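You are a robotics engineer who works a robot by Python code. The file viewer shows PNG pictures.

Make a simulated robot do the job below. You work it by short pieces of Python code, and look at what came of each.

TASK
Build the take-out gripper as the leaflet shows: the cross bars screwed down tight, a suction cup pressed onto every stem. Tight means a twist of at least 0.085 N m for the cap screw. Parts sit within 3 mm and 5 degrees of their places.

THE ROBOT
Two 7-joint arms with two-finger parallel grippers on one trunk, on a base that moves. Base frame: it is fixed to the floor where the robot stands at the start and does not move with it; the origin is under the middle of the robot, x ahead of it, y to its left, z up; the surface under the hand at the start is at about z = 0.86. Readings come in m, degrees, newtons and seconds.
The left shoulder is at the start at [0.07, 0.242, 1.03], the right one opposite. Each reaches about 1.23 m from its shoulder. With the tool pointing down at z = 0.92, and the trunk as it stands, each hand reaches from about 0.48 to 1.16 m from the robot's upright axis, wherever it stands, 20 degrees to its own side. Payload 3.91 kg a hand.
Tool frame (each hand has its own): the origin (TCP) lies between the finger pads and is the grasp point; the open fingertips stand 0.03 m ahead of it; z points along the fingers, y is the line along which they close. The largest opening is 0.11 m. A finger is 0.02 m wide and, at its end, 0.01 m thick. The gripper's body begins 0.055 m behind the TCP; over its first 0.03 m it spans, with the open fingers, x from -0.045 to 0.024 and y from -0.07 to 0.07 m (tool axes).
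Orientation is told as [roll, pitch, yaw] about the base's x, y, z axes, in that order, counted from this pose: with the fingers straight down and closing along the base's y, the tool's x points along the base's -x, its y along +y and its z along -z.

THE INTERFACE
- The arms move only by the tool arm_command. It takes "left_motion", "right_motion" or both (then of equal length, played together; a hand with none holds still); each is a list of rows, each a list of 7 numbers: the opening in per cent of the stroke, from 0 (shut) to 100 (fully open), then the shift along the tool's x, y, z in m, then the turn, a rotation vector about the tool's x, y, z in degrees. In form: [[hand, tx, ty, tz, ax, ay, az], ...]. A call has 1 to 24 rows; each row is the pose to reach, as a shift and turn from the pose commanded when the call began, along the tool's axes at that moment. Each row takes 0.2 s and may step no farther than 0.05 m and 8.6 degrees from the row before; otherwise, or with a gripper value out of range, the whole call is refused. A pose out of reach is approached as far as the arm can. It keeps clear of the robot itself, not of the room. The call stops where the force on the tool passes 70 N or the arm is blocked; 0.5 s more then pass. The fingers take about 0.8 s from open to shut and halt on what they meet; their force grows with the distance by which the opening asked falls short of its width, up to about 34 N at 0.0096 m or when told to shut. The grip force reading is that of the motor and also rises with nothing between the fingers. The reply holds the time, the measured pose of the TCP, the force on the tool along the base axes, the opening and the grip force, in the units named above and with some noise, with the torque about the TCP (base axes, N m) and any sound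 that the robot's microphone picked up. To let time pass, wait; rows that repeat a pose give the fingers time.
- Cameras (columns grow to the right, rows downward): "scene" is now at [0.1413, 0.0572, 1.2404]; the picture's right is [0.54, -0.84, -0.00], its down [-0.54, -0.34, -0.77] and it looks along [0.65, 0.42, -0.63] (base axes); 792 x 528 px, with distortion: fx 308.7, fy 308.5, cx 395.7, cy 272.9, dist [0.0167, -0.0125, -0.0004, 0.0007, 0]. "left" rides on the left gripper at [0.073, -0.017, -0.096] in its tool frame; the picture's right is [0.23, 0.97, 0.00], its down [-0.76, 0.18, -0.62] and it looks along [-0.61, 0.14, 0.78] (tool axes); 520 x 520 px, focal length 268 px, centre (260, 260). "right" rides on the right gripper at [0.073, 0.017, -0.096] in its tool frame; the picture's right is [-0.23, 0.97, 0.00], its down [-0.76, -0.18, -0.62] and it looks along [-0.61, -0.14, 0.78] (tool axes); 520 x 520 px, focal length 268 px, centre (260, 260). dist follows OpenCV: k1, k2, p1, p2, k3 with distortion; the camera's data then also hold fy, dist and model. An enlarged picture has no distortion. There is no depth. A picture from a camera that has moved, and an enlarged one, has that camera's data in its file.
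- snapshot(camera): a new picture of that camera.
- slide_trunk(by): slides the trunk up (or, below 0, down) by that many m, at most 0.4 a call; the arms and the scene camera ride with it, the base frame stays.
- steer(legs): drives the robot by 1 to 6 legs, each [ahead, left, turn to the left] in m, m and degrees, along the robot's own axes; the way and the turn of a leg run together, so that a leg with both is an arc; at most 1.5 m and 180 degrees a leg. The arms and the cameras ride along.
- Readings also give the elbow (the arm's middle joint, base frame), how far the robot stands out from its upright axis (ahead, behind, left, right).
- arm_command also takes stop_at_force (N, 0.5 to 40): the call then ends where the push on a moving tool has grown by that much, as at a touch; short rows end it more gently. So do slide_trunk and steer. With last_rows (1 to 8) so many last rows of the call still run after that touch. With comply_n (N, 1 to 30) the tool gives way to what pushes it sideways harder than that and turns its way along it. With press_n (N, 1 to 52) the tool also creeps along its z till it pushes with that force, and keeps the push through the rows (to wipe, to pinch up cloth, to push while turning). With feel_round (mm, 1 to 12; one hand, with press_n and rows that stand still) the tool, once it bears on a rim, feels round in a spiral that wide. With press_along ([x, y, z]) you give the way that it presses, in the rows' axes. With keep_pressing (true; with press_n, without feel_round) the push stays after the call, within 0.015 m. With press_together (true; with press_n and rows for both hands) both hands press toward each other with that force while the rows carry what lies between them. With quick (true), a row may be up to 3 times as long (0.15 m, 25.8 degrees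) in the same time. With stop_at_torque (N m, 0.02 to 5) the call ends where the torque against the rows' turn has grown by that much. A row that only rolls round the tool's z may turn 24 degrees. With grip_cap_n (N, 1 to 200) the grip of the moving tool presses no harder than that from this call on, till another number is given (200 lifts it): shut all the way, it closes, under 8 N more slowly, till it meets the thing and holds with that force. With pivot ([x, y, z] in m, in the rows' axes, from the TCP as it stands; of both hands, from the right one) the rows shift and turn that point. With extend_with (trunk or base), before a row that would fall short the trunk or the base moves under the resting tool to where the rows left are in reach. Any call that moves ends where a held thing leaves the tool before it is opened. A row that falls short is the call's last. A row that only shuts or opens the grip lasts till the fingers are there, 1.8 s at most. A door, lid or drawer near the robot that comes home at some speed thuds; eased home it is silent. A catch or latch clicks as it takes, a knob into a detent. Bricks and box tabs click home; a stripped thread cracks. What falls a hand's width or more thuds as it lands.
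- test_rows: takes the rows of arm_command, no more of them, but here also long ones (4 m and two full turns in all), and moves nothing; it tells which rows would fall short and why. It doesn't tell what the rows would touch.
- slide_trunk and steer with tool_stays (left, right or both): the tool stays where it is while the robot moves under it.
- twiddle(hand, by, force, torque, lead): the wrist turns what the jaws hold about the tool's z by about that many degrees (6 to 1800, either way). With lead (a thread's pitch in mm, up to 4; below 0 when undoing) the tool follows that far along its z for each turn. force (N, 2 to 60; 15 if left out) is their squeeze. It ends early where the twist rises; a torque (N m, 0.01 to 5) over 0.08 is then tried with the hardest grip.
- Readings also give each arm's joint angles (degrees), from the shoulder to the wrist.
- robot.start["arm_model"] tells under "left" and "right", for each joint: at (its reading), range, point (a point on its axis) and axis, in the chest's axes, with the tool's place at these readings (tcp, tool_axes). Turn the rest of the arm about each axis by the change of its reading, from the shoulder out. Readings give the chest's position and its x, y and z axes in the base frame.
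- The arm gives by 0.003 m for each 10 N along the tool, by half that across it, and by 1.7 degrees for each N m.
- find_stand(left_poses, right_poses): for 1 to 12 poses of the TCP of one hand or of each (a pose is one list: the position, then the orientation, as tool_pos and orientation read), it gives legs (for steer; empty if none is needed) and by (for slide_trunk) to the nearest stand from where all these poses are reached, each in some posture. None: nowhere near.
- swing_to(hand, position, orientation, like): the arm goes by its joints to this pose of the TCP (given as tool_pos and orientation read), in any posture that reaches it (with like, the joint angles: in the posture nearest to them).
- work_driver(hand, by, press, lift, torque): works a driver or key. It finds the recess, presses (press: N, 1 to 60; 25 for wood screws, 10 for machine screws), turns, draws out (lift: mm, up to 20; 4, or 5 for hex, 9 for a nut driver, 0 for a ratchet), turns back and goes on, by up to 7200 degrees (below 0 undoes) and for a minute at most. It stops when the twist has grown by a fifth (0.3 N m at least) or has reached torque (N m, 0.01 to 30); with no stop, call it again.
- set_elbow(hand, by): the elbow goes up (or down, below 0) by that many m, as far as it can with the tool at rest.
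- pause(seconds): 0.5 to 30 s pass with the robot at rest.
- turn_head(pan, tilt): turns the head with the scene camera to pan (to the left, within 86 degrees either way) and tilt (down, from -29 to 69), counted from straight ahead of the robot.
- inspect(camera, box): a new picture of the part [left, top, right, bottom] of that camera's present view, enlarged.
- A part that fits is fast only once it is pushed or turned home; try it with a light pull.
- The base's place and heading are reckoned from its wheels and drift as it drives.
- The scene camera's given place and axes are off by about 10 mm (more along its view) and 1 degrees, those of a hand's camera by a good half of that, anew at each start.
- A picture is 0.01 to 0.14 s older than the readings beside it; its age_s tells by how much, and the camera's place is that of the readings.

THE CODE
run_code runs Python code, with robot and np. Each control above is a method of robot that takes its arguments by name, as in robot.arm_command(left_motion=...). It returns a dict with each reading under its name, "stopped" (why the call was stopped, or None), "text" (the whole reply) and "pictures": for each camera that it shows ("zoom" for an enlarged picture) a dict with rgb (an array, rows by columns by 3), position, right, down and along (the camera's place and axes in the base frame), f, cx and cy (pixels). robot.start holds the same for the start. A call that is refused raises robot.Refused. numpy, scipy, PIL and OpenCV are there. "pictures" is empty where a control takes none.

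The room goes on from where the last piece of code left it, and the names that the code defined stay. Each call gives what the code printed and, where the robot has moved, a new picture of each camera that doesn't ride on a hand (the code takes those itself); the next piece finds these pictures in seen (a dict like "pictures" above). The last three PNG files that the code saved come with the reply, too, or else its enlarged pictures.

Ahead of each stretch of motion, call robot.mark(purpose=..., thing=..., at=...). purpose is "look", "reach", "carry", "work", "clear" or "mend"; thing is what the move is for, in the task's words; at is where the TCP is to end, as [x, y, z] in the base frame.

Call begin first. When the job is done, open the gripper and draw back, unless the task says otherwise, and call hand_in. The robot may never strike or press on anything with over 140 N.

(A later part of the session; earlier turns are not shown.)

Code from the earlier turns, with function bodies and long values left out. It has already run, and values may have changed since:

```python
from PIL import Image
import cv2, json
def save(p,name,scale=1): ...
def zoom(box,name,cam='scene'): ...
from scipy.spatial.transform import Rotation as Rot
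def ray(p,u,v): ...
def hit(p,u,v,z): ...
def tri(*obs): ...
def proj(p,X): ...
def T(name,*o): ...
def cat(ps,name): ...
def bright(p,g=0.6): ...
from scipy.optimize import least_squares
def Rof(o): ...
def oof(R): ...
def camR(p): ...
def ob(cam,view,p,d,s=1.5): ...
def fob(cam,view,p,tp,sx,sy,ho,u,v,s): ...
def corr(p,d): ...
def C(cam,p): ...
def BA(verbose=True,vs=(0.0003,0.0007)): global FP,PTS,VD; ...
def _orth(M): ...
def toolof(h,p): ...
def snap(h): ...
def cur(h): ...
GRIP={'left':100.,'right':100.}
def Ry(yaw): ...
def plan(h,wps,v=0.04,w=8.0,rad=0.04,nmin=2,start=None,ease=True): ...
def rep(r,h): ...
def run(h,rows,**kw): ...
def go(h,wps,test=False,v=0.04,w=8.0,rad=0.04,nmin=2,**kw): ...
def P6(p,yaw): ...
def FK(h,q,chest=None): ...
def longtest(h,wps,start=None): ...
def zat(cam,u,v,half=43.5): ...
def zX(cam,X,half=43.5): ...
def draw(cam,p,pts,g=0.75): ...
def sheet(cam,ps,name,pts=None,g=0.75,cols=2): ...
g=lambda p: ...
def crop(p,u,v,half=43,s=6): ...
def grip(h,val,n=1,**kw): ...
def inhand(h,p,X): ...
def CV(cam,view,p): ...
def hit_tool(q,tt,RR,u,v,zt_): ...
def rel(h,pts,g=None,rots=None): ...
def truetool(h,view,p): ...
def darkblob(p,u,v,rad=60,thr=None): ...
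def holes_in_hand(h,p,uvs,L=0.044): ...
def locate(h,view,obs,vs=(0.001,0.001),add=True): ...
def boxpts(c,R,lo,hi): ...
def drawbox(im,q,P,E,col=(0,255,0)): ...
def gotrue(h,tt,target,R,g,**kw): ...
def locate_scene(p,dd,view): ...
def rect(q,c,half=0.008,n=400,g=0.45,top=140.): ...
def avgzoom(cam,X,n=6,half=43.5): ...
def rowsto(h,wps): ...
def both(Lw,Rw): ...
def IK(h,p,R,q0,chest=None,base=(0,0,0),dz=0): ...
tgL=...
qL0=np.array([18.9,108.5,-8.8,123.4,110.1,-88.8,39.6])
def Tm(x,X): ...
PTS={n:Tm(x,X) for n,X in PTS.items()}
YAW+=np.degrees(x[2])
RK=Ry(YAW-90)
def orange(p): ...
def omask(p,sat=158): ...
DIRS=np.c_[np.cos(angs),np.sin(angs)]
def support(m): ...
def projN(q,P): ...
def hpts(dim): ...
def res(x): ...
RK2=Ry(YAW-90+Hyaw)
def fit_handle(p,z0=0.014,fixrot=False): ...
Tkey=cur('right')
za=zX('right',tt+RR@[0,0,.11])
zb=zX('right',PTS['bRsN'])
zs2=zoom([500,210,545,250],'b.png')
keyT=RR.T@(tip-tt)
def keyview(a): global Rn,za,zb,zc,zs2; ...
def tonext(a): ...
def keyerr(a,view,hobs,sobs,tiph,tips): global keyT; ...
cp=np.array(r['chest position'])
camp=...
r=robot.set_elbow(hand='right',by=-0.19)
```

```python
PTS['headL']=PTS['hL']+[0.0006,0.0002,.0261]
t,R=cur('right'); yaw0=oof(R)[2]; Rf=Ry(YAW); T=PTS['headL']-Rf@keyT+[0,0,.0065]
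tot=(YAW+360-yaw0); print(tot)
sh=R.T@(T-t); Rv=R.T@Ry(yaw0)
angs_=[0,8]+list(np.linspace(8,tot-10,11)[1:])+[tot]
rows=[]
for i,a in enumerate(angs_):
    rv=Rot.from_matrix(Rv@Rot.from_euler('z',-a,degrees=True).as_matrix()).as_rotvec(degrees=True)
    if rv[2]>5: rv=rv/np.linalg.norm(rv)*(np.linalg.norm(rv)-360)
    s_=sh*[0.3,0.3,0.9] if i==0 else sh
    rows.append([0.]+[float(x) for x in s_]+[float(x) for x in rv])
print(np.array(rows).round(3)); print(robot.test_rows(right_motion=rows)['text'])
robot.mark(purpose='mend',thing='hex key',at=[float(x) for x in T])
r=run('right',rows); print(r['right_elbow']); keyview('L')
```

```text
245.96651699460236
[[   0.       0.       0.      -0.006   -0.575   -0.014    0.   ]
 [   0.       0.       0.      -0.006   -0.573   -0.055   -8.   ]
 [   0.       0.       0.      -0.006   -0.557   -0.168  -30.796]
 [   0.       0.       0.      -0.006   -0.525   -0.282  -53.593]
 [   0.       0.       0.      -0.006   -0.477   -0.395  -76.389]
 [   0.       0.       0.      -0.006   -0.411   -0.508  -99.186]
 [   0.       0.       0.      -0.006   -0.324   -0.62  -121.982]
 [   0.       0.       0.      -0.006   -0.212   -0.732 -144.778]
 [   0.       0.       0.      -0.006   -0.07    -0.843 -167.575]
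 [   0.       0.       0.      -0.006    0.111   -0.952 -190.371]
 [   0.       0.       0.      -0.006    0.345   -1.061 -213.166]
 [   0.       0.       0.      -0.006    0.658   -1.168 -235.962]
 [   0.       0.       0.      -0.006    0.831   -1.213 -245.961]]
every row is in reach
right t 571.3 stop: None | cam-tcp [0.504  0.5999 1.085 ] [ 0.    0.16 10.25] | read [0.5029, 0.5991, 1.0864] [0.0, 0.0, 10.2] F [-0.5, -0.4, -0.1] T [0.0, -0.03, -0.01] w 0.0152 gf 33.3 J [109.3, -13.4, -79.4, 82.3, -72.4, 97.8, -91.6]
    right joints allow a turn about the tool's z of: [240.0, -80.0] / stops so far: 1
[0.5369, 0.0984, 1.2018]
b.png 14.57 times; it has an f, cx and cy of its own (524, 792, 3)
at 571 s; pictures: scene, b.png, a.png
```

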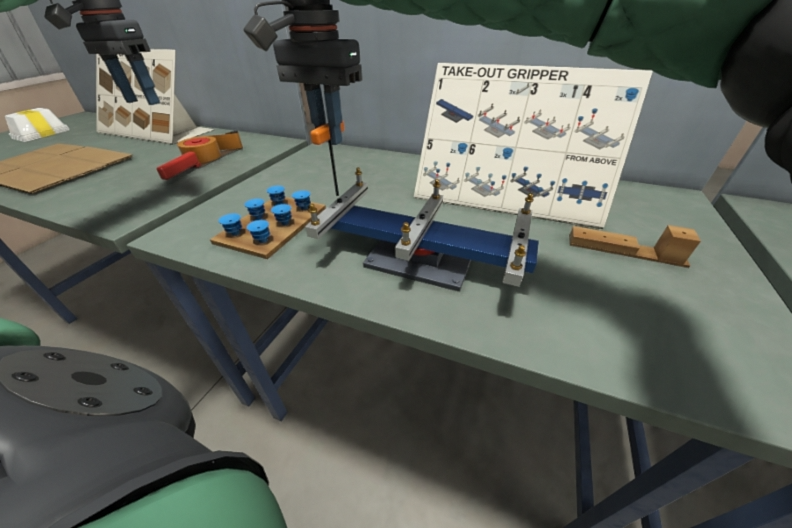

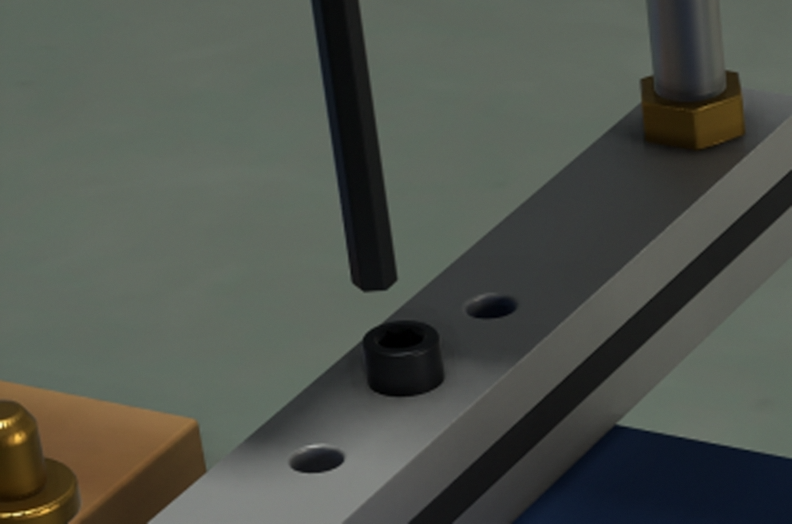

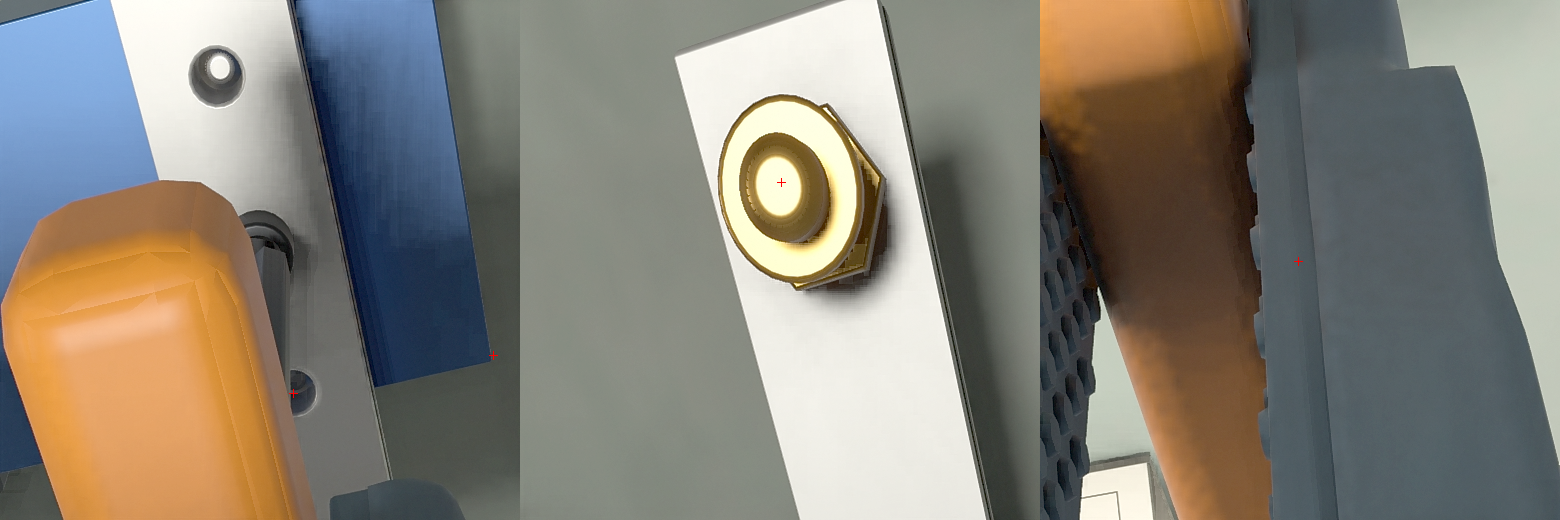

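```python
tt,RR=locate('right','r48',[(za,dict(bLh1=(217,76),bLh3=(296,392),cLF=(491,361))),(zb,dict(bLsN=(259,186)))],add=False)
q=locate_scene(zs2,dict(bLh1=(316.5,458.5),bLh3=(491,305.5)),'s11')
hd,er=tri((CV('right','r48',za),260,257),(q,401,337)); print('head',1000*(hd-PTS['hL']),er)
tip,er=tri((CV('right','r48',za),269,268),(q,374,282)); e=tip-hd; print('to head',e*1000,er,1000*RR.T@(tip-tt))
r=run('right',rel('right',[(-e[0]*.6,-e[1]*.6,-0.0005)])); keyview('L')
```

```text
locate r48 res [-1.3  2.4 -2.8  2.2  1.8 -4.2  1.6 -0.6] true-cam [-0.19  0.07 -0.05] [0.5038 0.6    1.0849] [-0.01  0.17 10.24]
scene res [ 0.4 -0.6 -0.4  0.6]
head [ 0.5661  0.0691 25.7283] [0.0003, 0.0003]
to head [-1.2945  1.5619  7.8077] [0.0, 0.0] [ -0.2381   0.1753 122.0852]
right t 572.0 stop: None | cam-tcp [0.5047 0.5982 1.0838] [-0.06  0.17 10.69] | read [0.5037, 0.5984, 1.0842] [-0.1, 0.0, 10.6] F [0.7, 0.2, -0.8] T [0.03, 0.02, 0.02] w 0.0152 gf 34.4 J [109.2, -13.3, -79.3, 82.5, -72.4, 97.9, -91.9]
    right joints allow a turn about the tool's z of: [240.0, -80.0] / stops so far: 1
b.png 14.57 times; it has an f, cx and cy of its own (524, 792, 3)
at 572 s; pictures: scene, b.png, a.png
```

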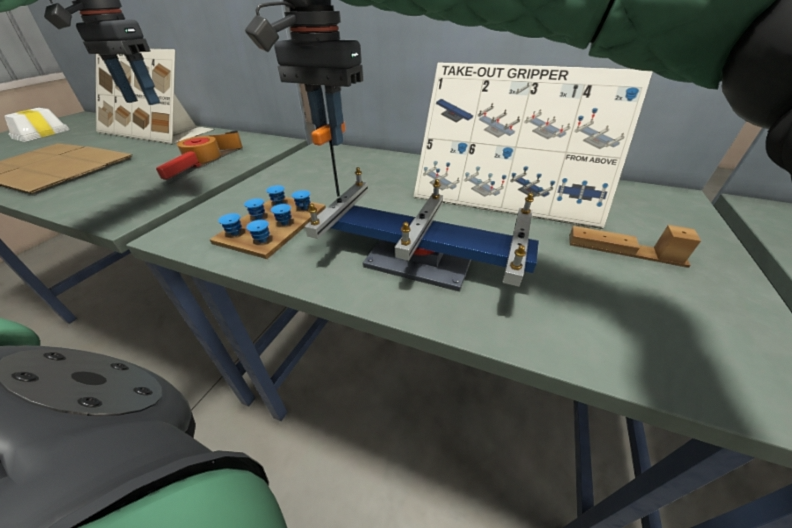

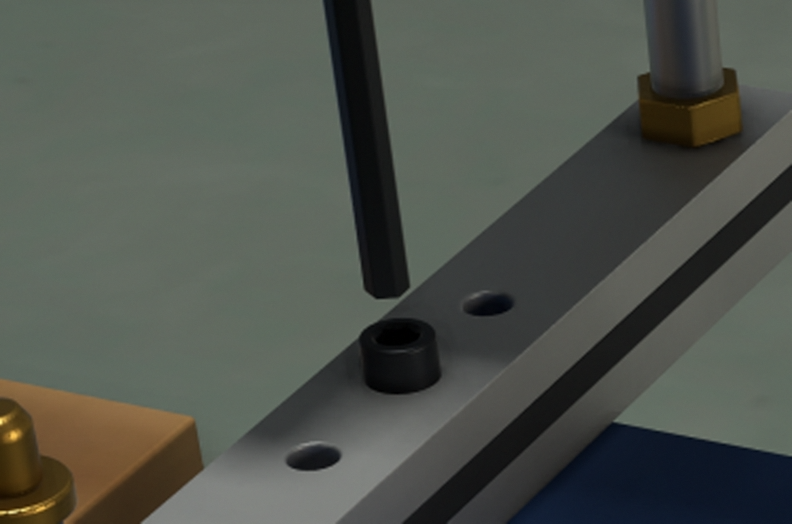

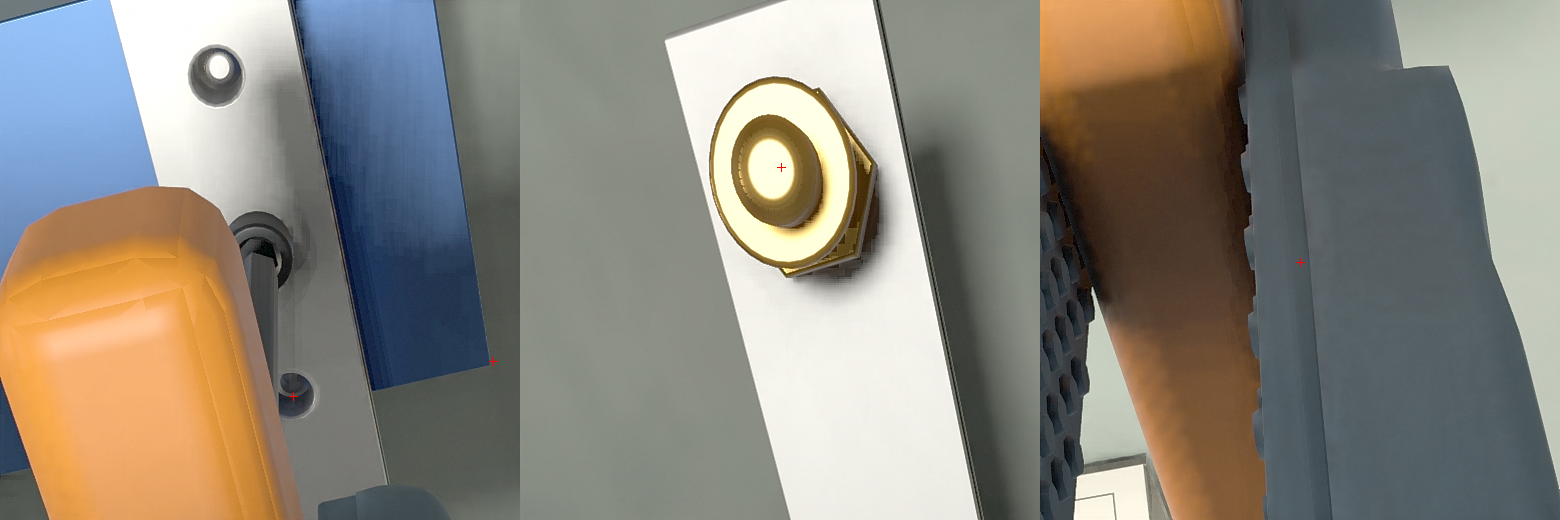

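```python
robot.mark(purpose='work',thing='cap screw',at=[float(x) for x in PTS['headL']+[0,0,.120]])
r=robot.work_driver(hand='right',by=150,press=10,lift=5,torque=0.25); rep(r,'right'); print(r['right_elbow'])
keyview('L'); save(Rn,'c.png')
```

```text
right t 585.9 stop: the twist has grown | cam-tcp [0.5046 0.5997 1.0746] [ -0.13   0.09 -50.71] | read [0.5043, 0.5989, 1.0749] [-0.3, 0.0, -50.7] F [-1.5, -1.0, -1.8] T [-0.08, 0.08, 0.03] w 0.0153 gf 34.2 J [113.1, -12.6, -84.2, 82.9, -67.9, 92.9, -32.1]
    stops so far: 1 / turned: 56.0 / stopped: the twist has grown
[0.5271, 0.0918, 1.2325]
b.png 14.57 times; it has an f, cx and cy of its own (524, 792, 3)
at 586 s; pictures: scene, b.png, a.png, c.png
```

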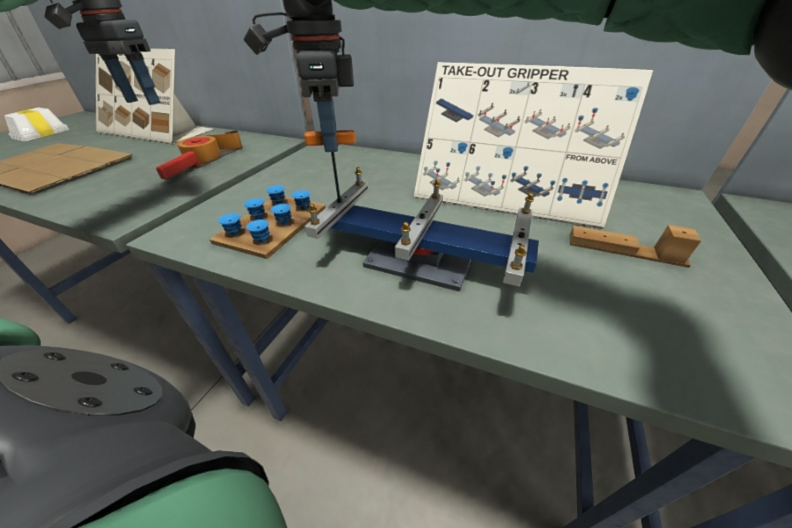

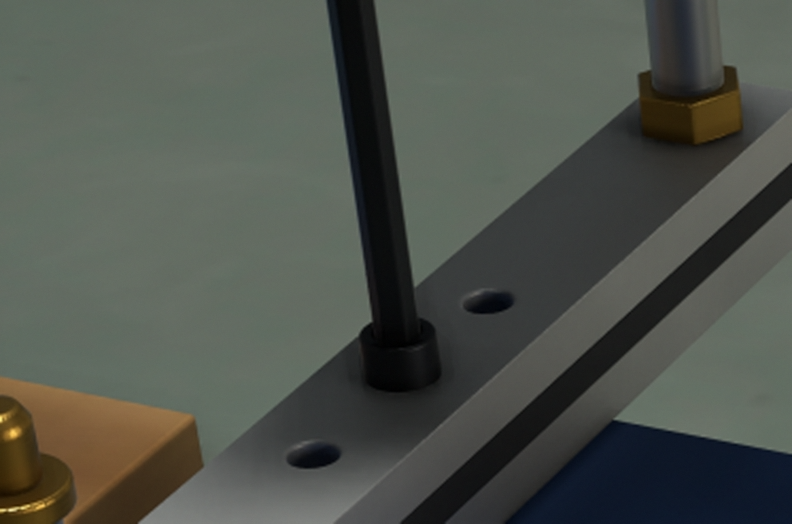

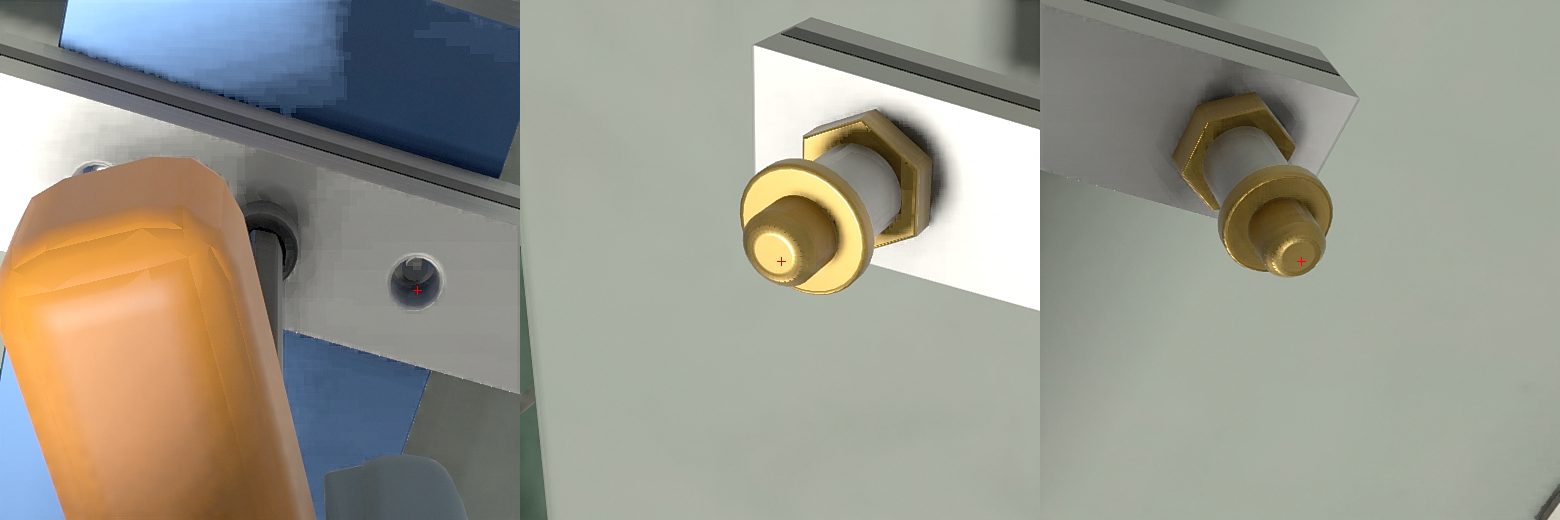

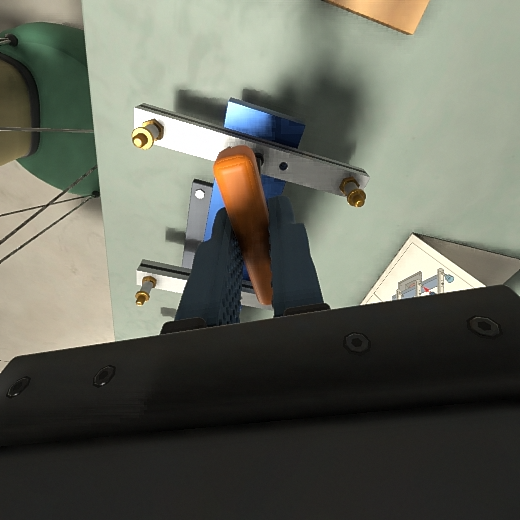

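```python
t,R=cur('right'); K=PTS['keyhole']; T=K-RK2@keyT
W=[(t+[0,0,.012],R,0),(t+[0,0,.04],R,0),((0.555,0.46,1.138),Ry(-62),0),((0.67,0.26,1.138),Ry(-73),0),(T+[0,0,.085],RK2,0),(T+[0,0,.012],RK2,0)]
rows=go('right',W,test=True,v=0.04,rad=[0.003,0.015,0.06,0.08,0.035])
robot.mark(purpose='carry',thing='hex key',at=[float(x) for x in Tkey[0]])
r=run('right',rows); print(r['right_elbow'])
def standview():
    global za,zb,zs2,Rn
    Rn=snap('right'); za=zX('right',K); zb=zX('right',PTS['kNR']); zs2=zoom([655,210,715,250],'b.png')
    sheet('right',[za,zb],'a.png',pts=[PTS[n] for n in ('kNR','kFR')],g=0.6)
standview()
```

```text
20 every row is in reach
right t 590.3 stop: None | cam-tcp [0.7824 0.0536 1.0495] [ -0.08   0.19 -78.78] | read [0.7808, 0.0543, 1.0504] [0.0, 0.2, -78.9] F [0.5, -0.3, -0.3] T [-0.01, 0.0, 0.03] w 0.0152 gf 34.2 J [107.3, 36.2, -90.5, 93.9, -75.5, 98.3, -42.5]
    right joints allow a turn about the tool's z of: [220.0, -130.0] / stops so far: 1
[0.4879, -0.3513, 1.1596]
b.png 13.13 times; it has an f, cx and cy of its own (524, 792, 3)
at 590 s; pictures: scene, b.png, a.png
```

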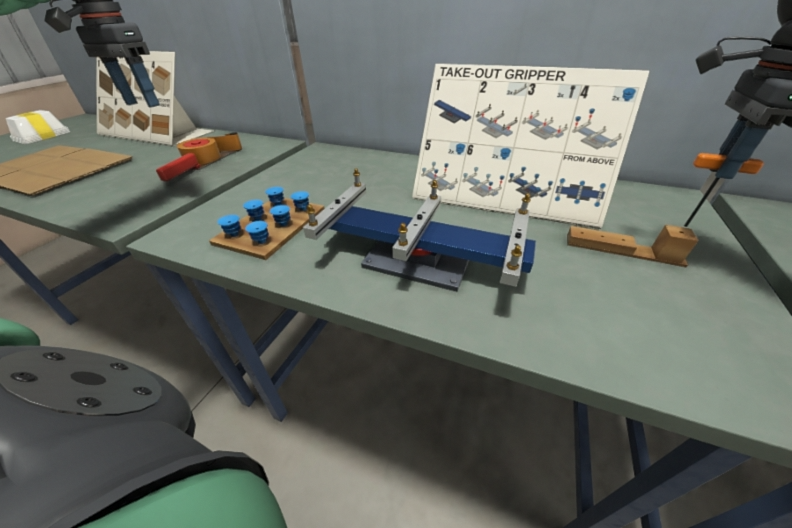

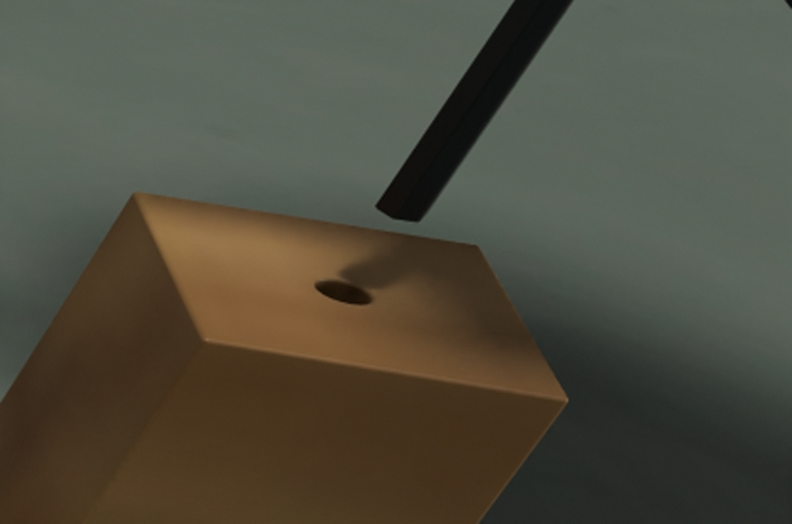

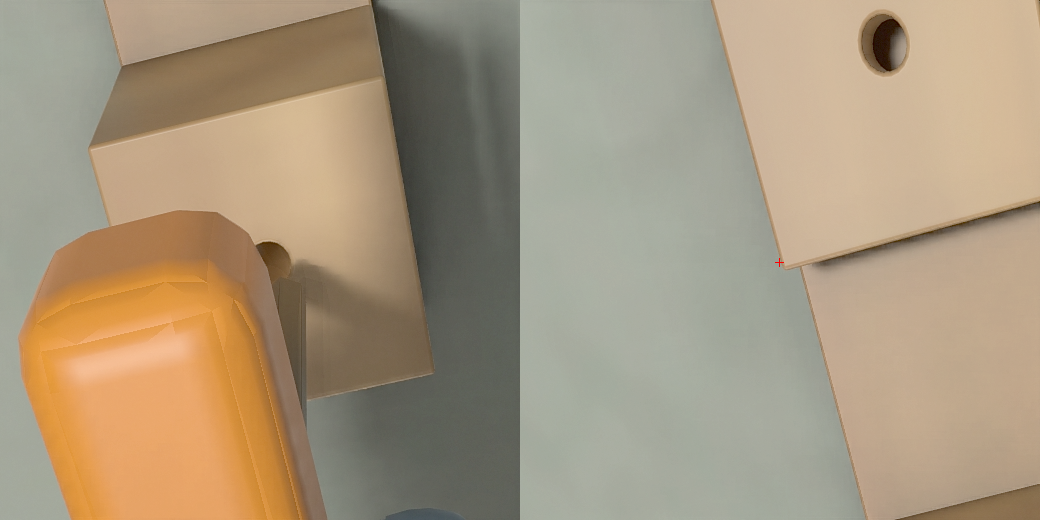

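```python
def standerr(view,holeh,knr,holes,tiph,tips):
    tt,RR=locate('right',view,[(za,dict(keyhole=holeh)),(zb,dict(kNR=knr))],add=False); q=locate_scene(zs2,dict(keyhole=holes),'s'+view)
    hd,_=tri((CV('right',view,za),*holeh),(q,*holes)); tip,er=tri((CV('right',view,za),*tiph),(q,*tips)); e=tip-hd
    print('to hole',e*1000,er,'in tool',1000*RR.T@(tip-tt)); return e
e=standerr('r49',(269,263),(264,269),(343.5,292),(285,298),(401,211))
dz=-(e[2]-0.004)
r=run('right',rel('right',[(-e[0]*.5,-e[1]*.5,dz*.4),(-e[0]*.7,-e[1]*.7,dz*.8),(-e[0]*.7,-e[1]*.7,dz)])); standview()
```

```text
locate r49 res [-2.3  2.1  2.1 -2. ] true-cam [-0.84  0.6   0.77] [0.7816 0.0542 1.0503] [ -0.07   0.2  -78.82]
scene res [ 0. -0.]
to hole [ 2.2964 -0.9094 11.6718] [0.0, 0.0] in tool [ -0.3529  -0.1402 122.4554]
right t 591.2 stop: None | cam-tcp [0.7797 0.0547 1.0412] [  0.34   0.36 -79.33] | read [0.7787, 0.0542, 1.0416] [0.3, 0.2, -79.3] F [-1.1, 0.1, -0.8] T [-0.04, -0.02, -0.03] w 0.0152 gf 34.2 J [106.9, 36.6, -90.6, 94.9, -76.0, 97.5, -41.5]
    right joints allow a turn about the tool's z of: [220.0, -130.0] / stops so far: 1
b.png 13.13 times; it has an f, cx and cy of its own (524, 792, 3)
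at 591 s; pictures: scene, b.png, a.png
```

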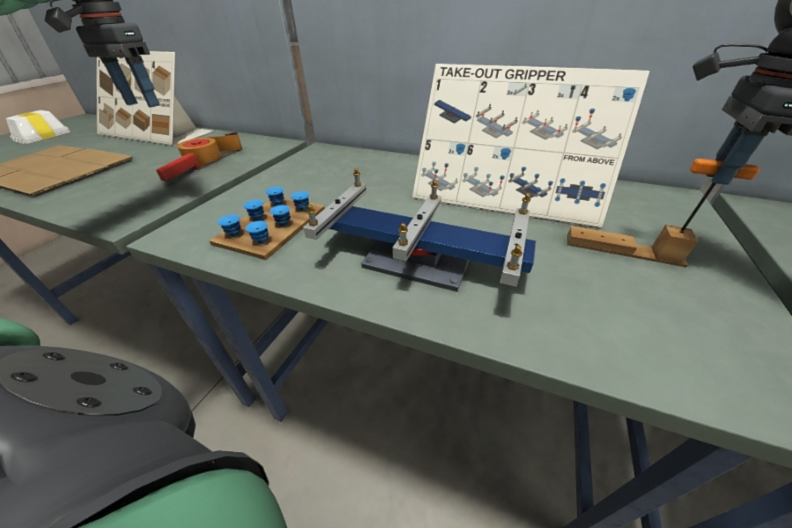

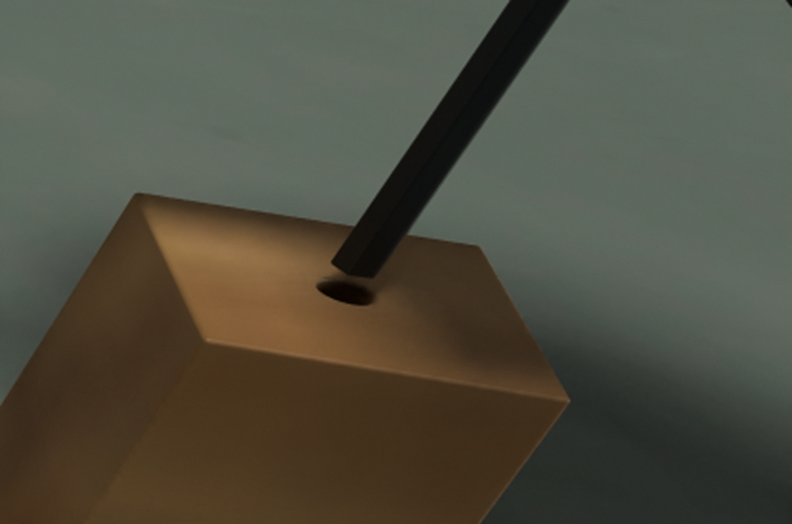

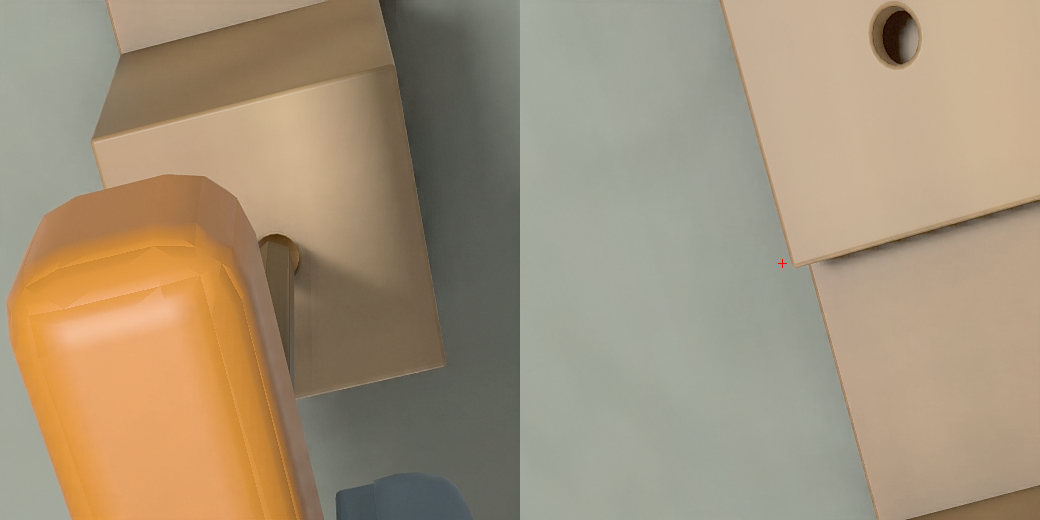

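```python
e=standerr('r50',(277,257),(274,267),(345.5,292),(273,262),(357,267))
zs_=[-.001,-.003,-.006,-.010,-.015,-.020,-.025,-.030,-.035,-.040,-.045,-.049,-.052,-.0535]
r=run('right',rel('right',[(-e[0]*.6,-e[1]*.6,z_) for z_ in zs_]),stop_at_force=5); print('pick pose',Tkey[0]); standview()
```

```text
locate r50 res [-2.2  1.9  1.6 -1.8] true-cam [-1.69  0.38  0.81] [0.778  0.0551 1.0421] [  0.34   0.37 -79.36]
scene res [-0. -0.]
to hole [-0.49    0.6394  3.9817] [0.0001, 0.0001] in tool [ -0.2652  -0.1193 121.9267]
right t 594.5 stop: None | cam-tcp [0.7797 0.0534 0.9903] [  0.68   0.37 -79.22] | read [0.7781, 0.0538, 0.9898] [0.7, 0.2, -79.2] F [2.3, 1.8, 2.2] T [0.07, -0.15, -0.02] w 0.0152 gf 34.3 J [103.8, 37.6, -91.5, 97.2, -78.9, 94.4, -40.8]
    right joints allow a turn about the tool's z of: [220.0, -130.0] / stops so far: 1
pick pose [0.7789 0.0548 0.9887]
b.png 13.13 times; it has an f, cx and cy of its own (524, 792, 3)
at 595 s; pictures: scene, b.png, a.png
```

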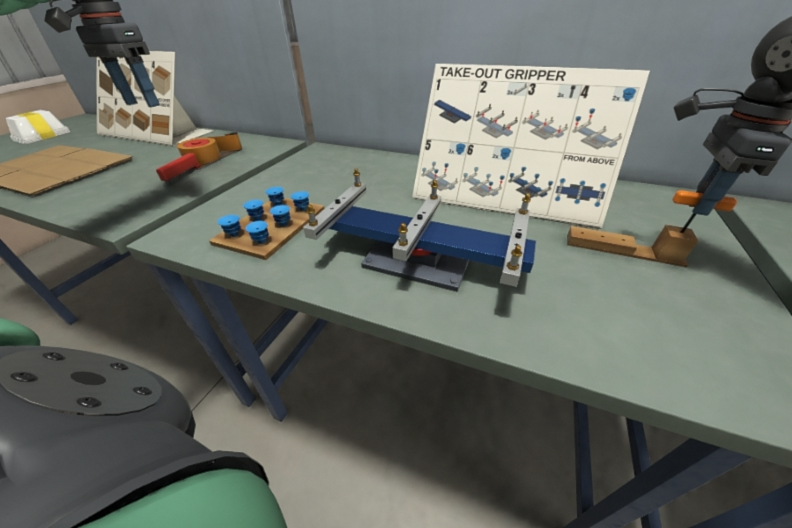

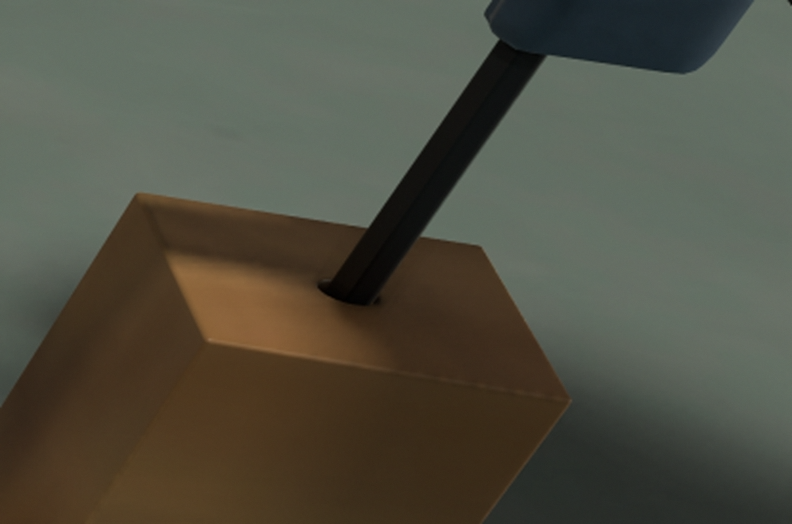

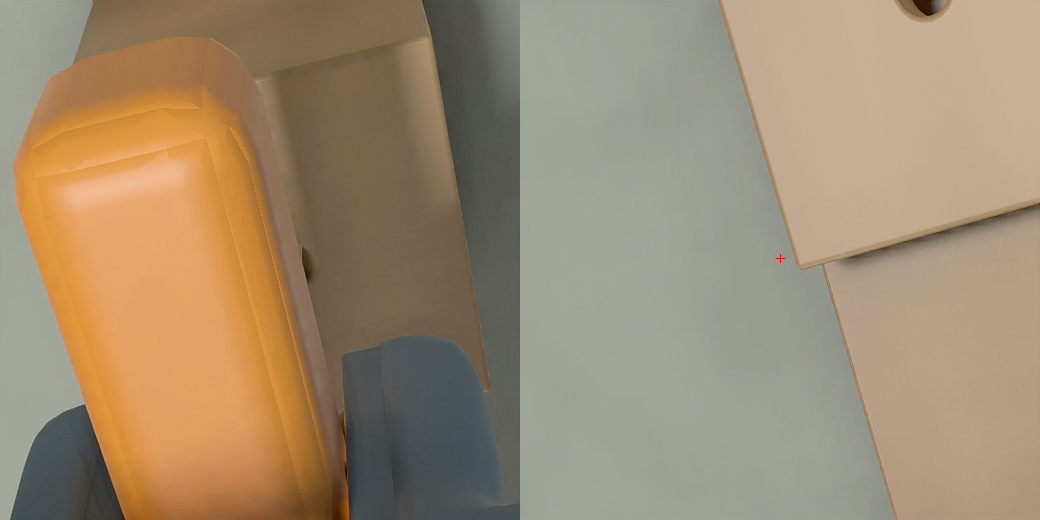

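```python
t,R=cur('right')
robot.mark(purpose='clear',thing='hex key',at=[0.70,0.02,1.11])
GRIP['right']=36
rows=[[36,0,0,0,0,0,0]]+plan('right',[(t+[0,0,0.11],R,45),((0.70,0.02,1.11),RK,60)],v=0.035,rad=0.04)
r=run('right',rows)
for b in ((-.022,.177,0),(-.03,.05,0),(-.04,.03,0),(-.05,.05,0)):
    print(b,{n:IK('left',p,Ry(10.7),qL0,base=b)[1:3] for n,p in tgL.items()})
zs=zoom([640,170,760,280],'b.png')
```

```text
right t 597.4 stop: None | cam-tcp [0.7007 0.0206 1.109 ] [ -0.28  -0.3  -79.24] | read [0.7003, 0.0203, 1.1108] [-0.3, -0.4, -79.4] F [0.0, -0.1, 0.9] T [0.01, 0.01, -0.03] w 0.0659 gf 0.2 J [111.6, 42.3, -87.4, 103.0, -70.5, 102.9, -37.5]
    right joints allow a turn about the tool's z of: [230.0, -130.0] / stops so far: 1
(-0.022, 0.177, 0) {'c0': (0.0, 15.0), 'c4': (0.0, 31.0), 'LN': (0.0, 7.0), 'MN': (0.0, 6.0), 'RN': (0.0, 7.0), 'RF': (0.0, 4.0), 'RFup': (0.0, 4.0)}
(-0.03, 0.05, 0) {'c0': (0.0, 29.0), 'c4': (0.0, 32.0), 'LN': (0.0, 15.0), 'MN': (0.0, 10.0), 'RN': (0.0, 11.0), 'RF': (0.0, 15.0), 'RFup': (0.0, 15.0)}
(-0.04, 0.03, 0) {'c0': (0.0, 30.0), 'c4': (0.0, 30.0), 'LN': (0.0, 17.0), 'MN': (0.0, 11.0), 'RN': (0.0, 12.0), 'RF': (0.0, 16.0), 'RFup': (0.0, 16.0)}
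(-0.05, 0.05, 0) {'c0': (0.0, 30.0), 'c4': (0.0, 30.0), 'LN': (0.0, 17.0), 'MN': (0.0, 12.0), 'RN': (0.0, 13.0), 'RF': (0.0, 13.0), 'RFup': (0.0, 14.0)}
b.png 4.75 times; it has an f, cx and cy of its own (524, 792, 3)
at 597 s; pictures: scene, b.png
```

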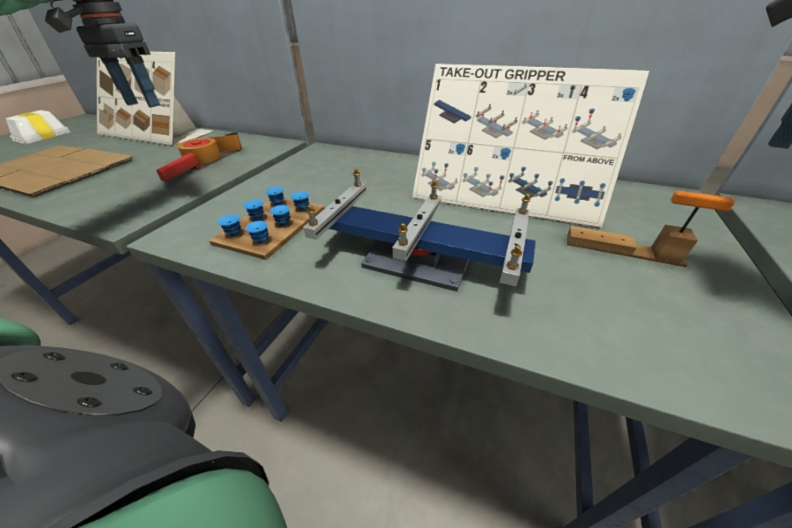

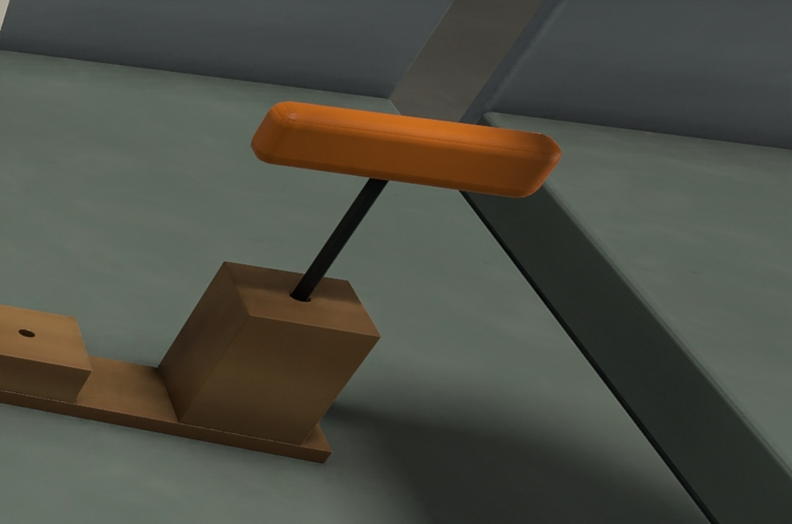

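```python
robot.mark(purpose='reach',thing='suction cup',at=[0.42,0.893,1.11])
r=robot.steer(legs=[[-0.018,-0.147,0]]); rep(r,'left'); print(r['robot x, y, heading'])
L9=snap('left'); zl=[zX('left',PTS['cup%d'%i]) for i in range(6)]
sheet('left',zl,'a.png',pts=[PTS['cup%d'%i] for i in range(6)],cols=3)
zsA=zoom([170,150,320,250],'b.png'); zsB=zoom([300,160,460,275],'c.png')
keep=[n for n in PTS if n.startswith(('bL','bM','bR','cup','bolt1','bolt2','cR')) and not n.endswith('h2')]
Image.fromarray(draw('scene',zsA,[PTS[n] for n in keep])).save('b.png');Image.fromarray(draw('scene',zsB,[PTS[n] for n in keep])).save('c.png')
```

```text
left t 599.4 stop: None | cam-tcp [0.4211 0.8913 1.108 ] [-0.19 -0.32 10.83] | read [0.421, 0.8924, 1.1091] [-0.2, -0.3, 10.8] F [0.7, -0.1, -1.1] T [-0.01, 0.02, 0.0] w 0.0563 gf 0.1 J [36.1, 115.0, -28.6, 92.2, 110.6, -98.1, 1.0]
    stops so far: 1
[-0.0363, 0.0285, -0.0]
b.png 5.24 times; it has an f, cx and cy of its own (524, 792, 3)
c.png 4.56 times; it has an f, cx and cy of its own (524, 792, 3)
at 599 s; pictures: scene, a.png, b.png, c.png
```

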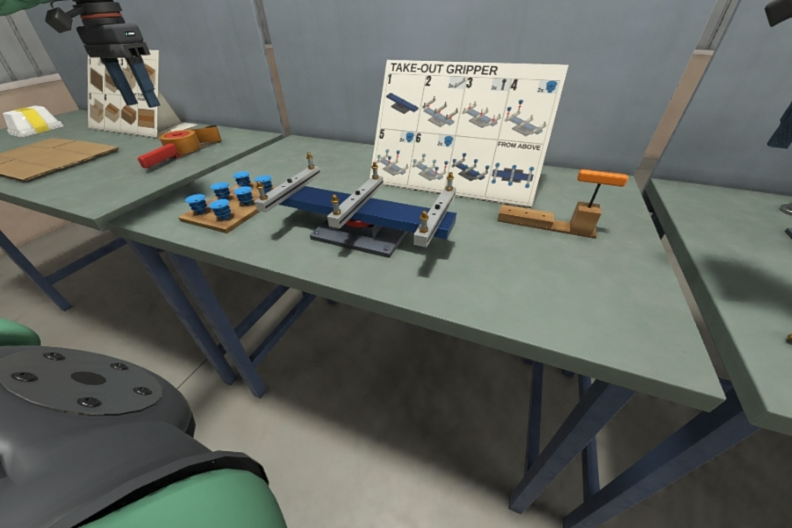

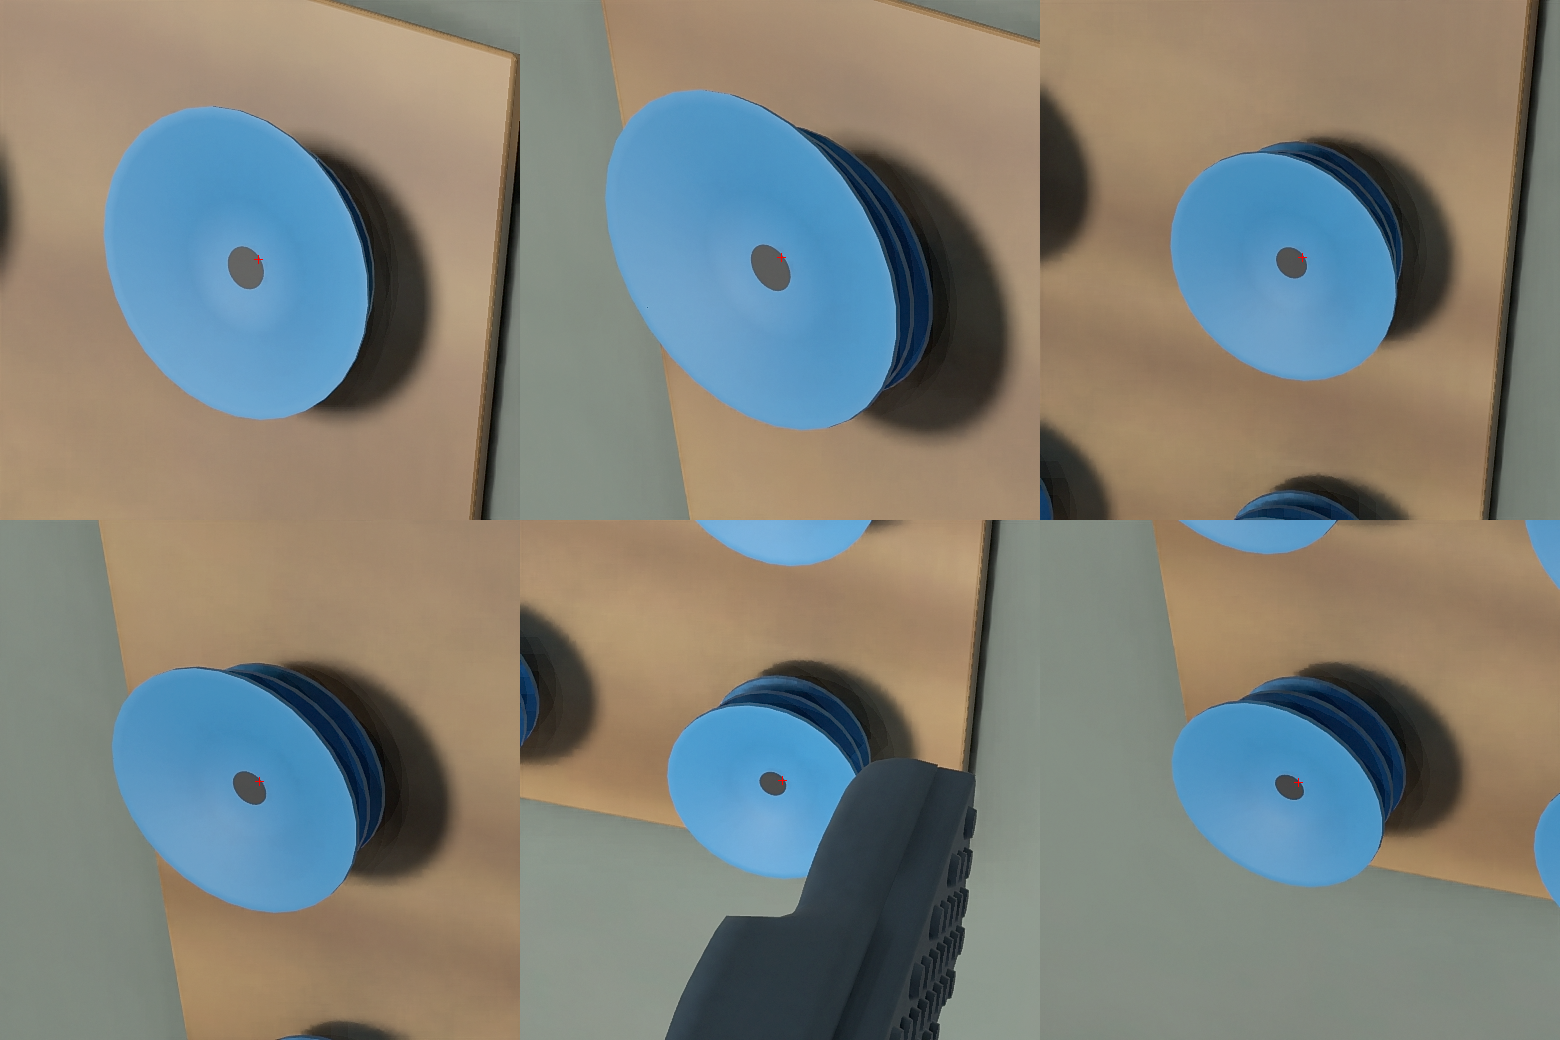

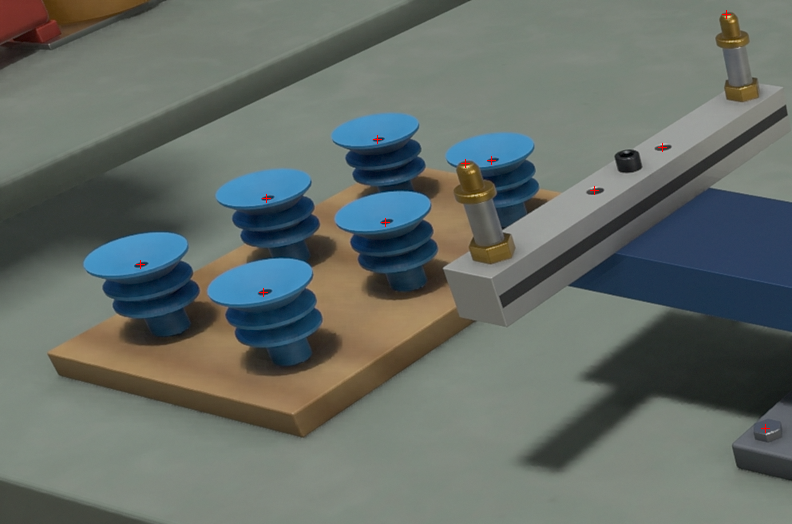

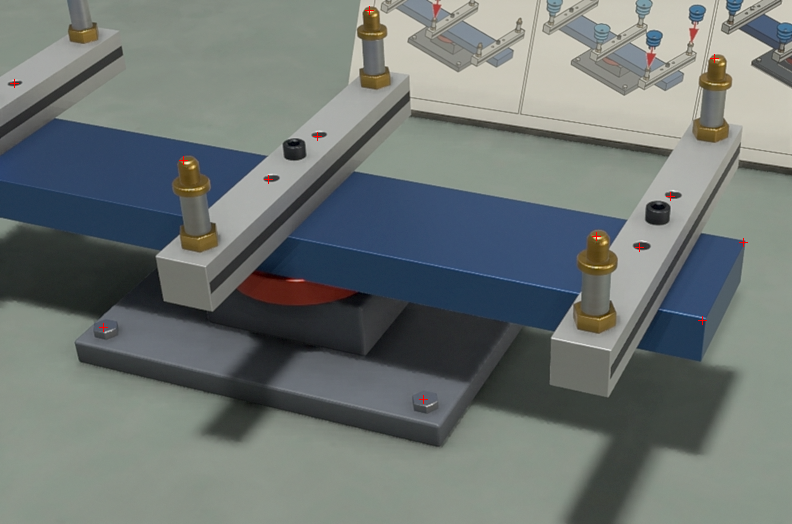

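```python
dots=[darkblob(p,*proj(C('left',p),PTS['cup%d'%i]))[:2] for i,p in enumerate(zl)]; print(np.array(dots))
tt,RR=locate('left','l9',[(p,{'cup%d'%i:dots[i]}) for i,p in enumerate(zl)],vs=(0.002,0.001),add=False)
def lightmask(p,u,v):
    hsv=orange(p); m=((hsv[...,0]>95)&(hsv[...,0]<112)&(hsv[...,2]>150)&(hsv[...,1]>60)).astype(np.uint8)
    m=cv2.morphologyEx(m,cv2.MORPH_OPEN,np.ones((5,5),np.uint8)); n,lab,stt,cen=cv2.connectedComponentsWithStats(m)
    k=min([i for i in range(1,n) if stt[i,4]>3000],key=lambda i:np.hypot(cen[i][0]-u,cen[i][1]-v)); return lab==k
th=np.linspace(0,2*np.pi,120,endpoint=False); CIR=np.c_[np.cos(th),np.sin(th),0*th]
Vs=[(CV('left','l9',zl[i]),support(lightmask(zl[i],*dots[i])),PTS['cup%d'%i]) for i in (0,1,2,3,5)]
def res(x): return np.concatenate([(projN(q,c+[0,0,x[0]]+x[1]*CIR)@DIRS.T).max(axis=0)-s_ for q,s_,c in Vs])
sol=least_squares(res,[.005,.02],x_scale=.001); print('rim above dot, radius',sol.x*1000,np.abs(res(sol.x)).mean()); RIMH,RIMR=sol.x
zc1=zoom([203,192,243,228],'b.png'); q=locate_scene(zsA,{'cup0':(141,264.5),'cup1':(264.5,293),'cup2':(267.5,198.5),'cup3':(387,222),'cup4':(378,139.5),'cup5':(493,160.5),'bLsN':(467,164),'bLsF':(728,16)},'s12')
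q=CV('scene','s12',zc1); im=draw('scene',zc1,[]); c=PTS['cup1']
for dz,rr in ((RIMH,RIMR),(-.0065,.018),(-.0155,.018),(-.033,.0075)):
    cv2.polylines(im,[np.round(projN(q,c+[0,0,dz]+rr*CIR)).astype(np.int32)],True,(255,0,0),1)
Image.fromarray(im).save('b.png')
zc2=zoom([405,205,445,250],'c.png'); q=CV('scene','s12',zc2); im=draw('scene',zc2,[]); c=PTS['bRsN']
for dz,rr in ((0,.002),(-.002,.004),(-.009,.004),(-.009,.007),(-.012,.007)):
    cv2.polylines(im,[np.round(projN(q,c+[0,0,dz]+rr*CIR)).astype(np.int32)],True,(255,0,0),1)
Image.fromarray(im).save('c.png')
```

```text
[[245.3885 267.3816]
 [250.2045 267.2735]
 [251.0497 262.2869]
 [249.1781 267.5216]
 [252.4187 263.1475]
 [249.1591 266.7957]]
locate l9 res [-0.2  0.1 -0.2 -0.4  0.1  0.4  0.  -0.2  0.3  0.5  0.4 -0.4] true-cam [-1.92  1.63  0.54] [0.4192 0.8929 1.1085] [-0.18 -0.31 10.83]
rim above dot, radius [ 5.1863 19.9501] 0.34582960051628703
b.png 14.57 times; it has an f, cx and cy of its own (524, 792, 3)
scene res [ 0.1  0.4  0.4 -0.2  0.  -0.3 -0.5  0.1  0.6  0.4 -0.3  0.2 -0.4  0.3 -0.1 -0.9]
c.png 11.65 times; it has an f, cx and cy of its own (524, 792, 3)
at 599 s; pictures: b.png, c.png
```

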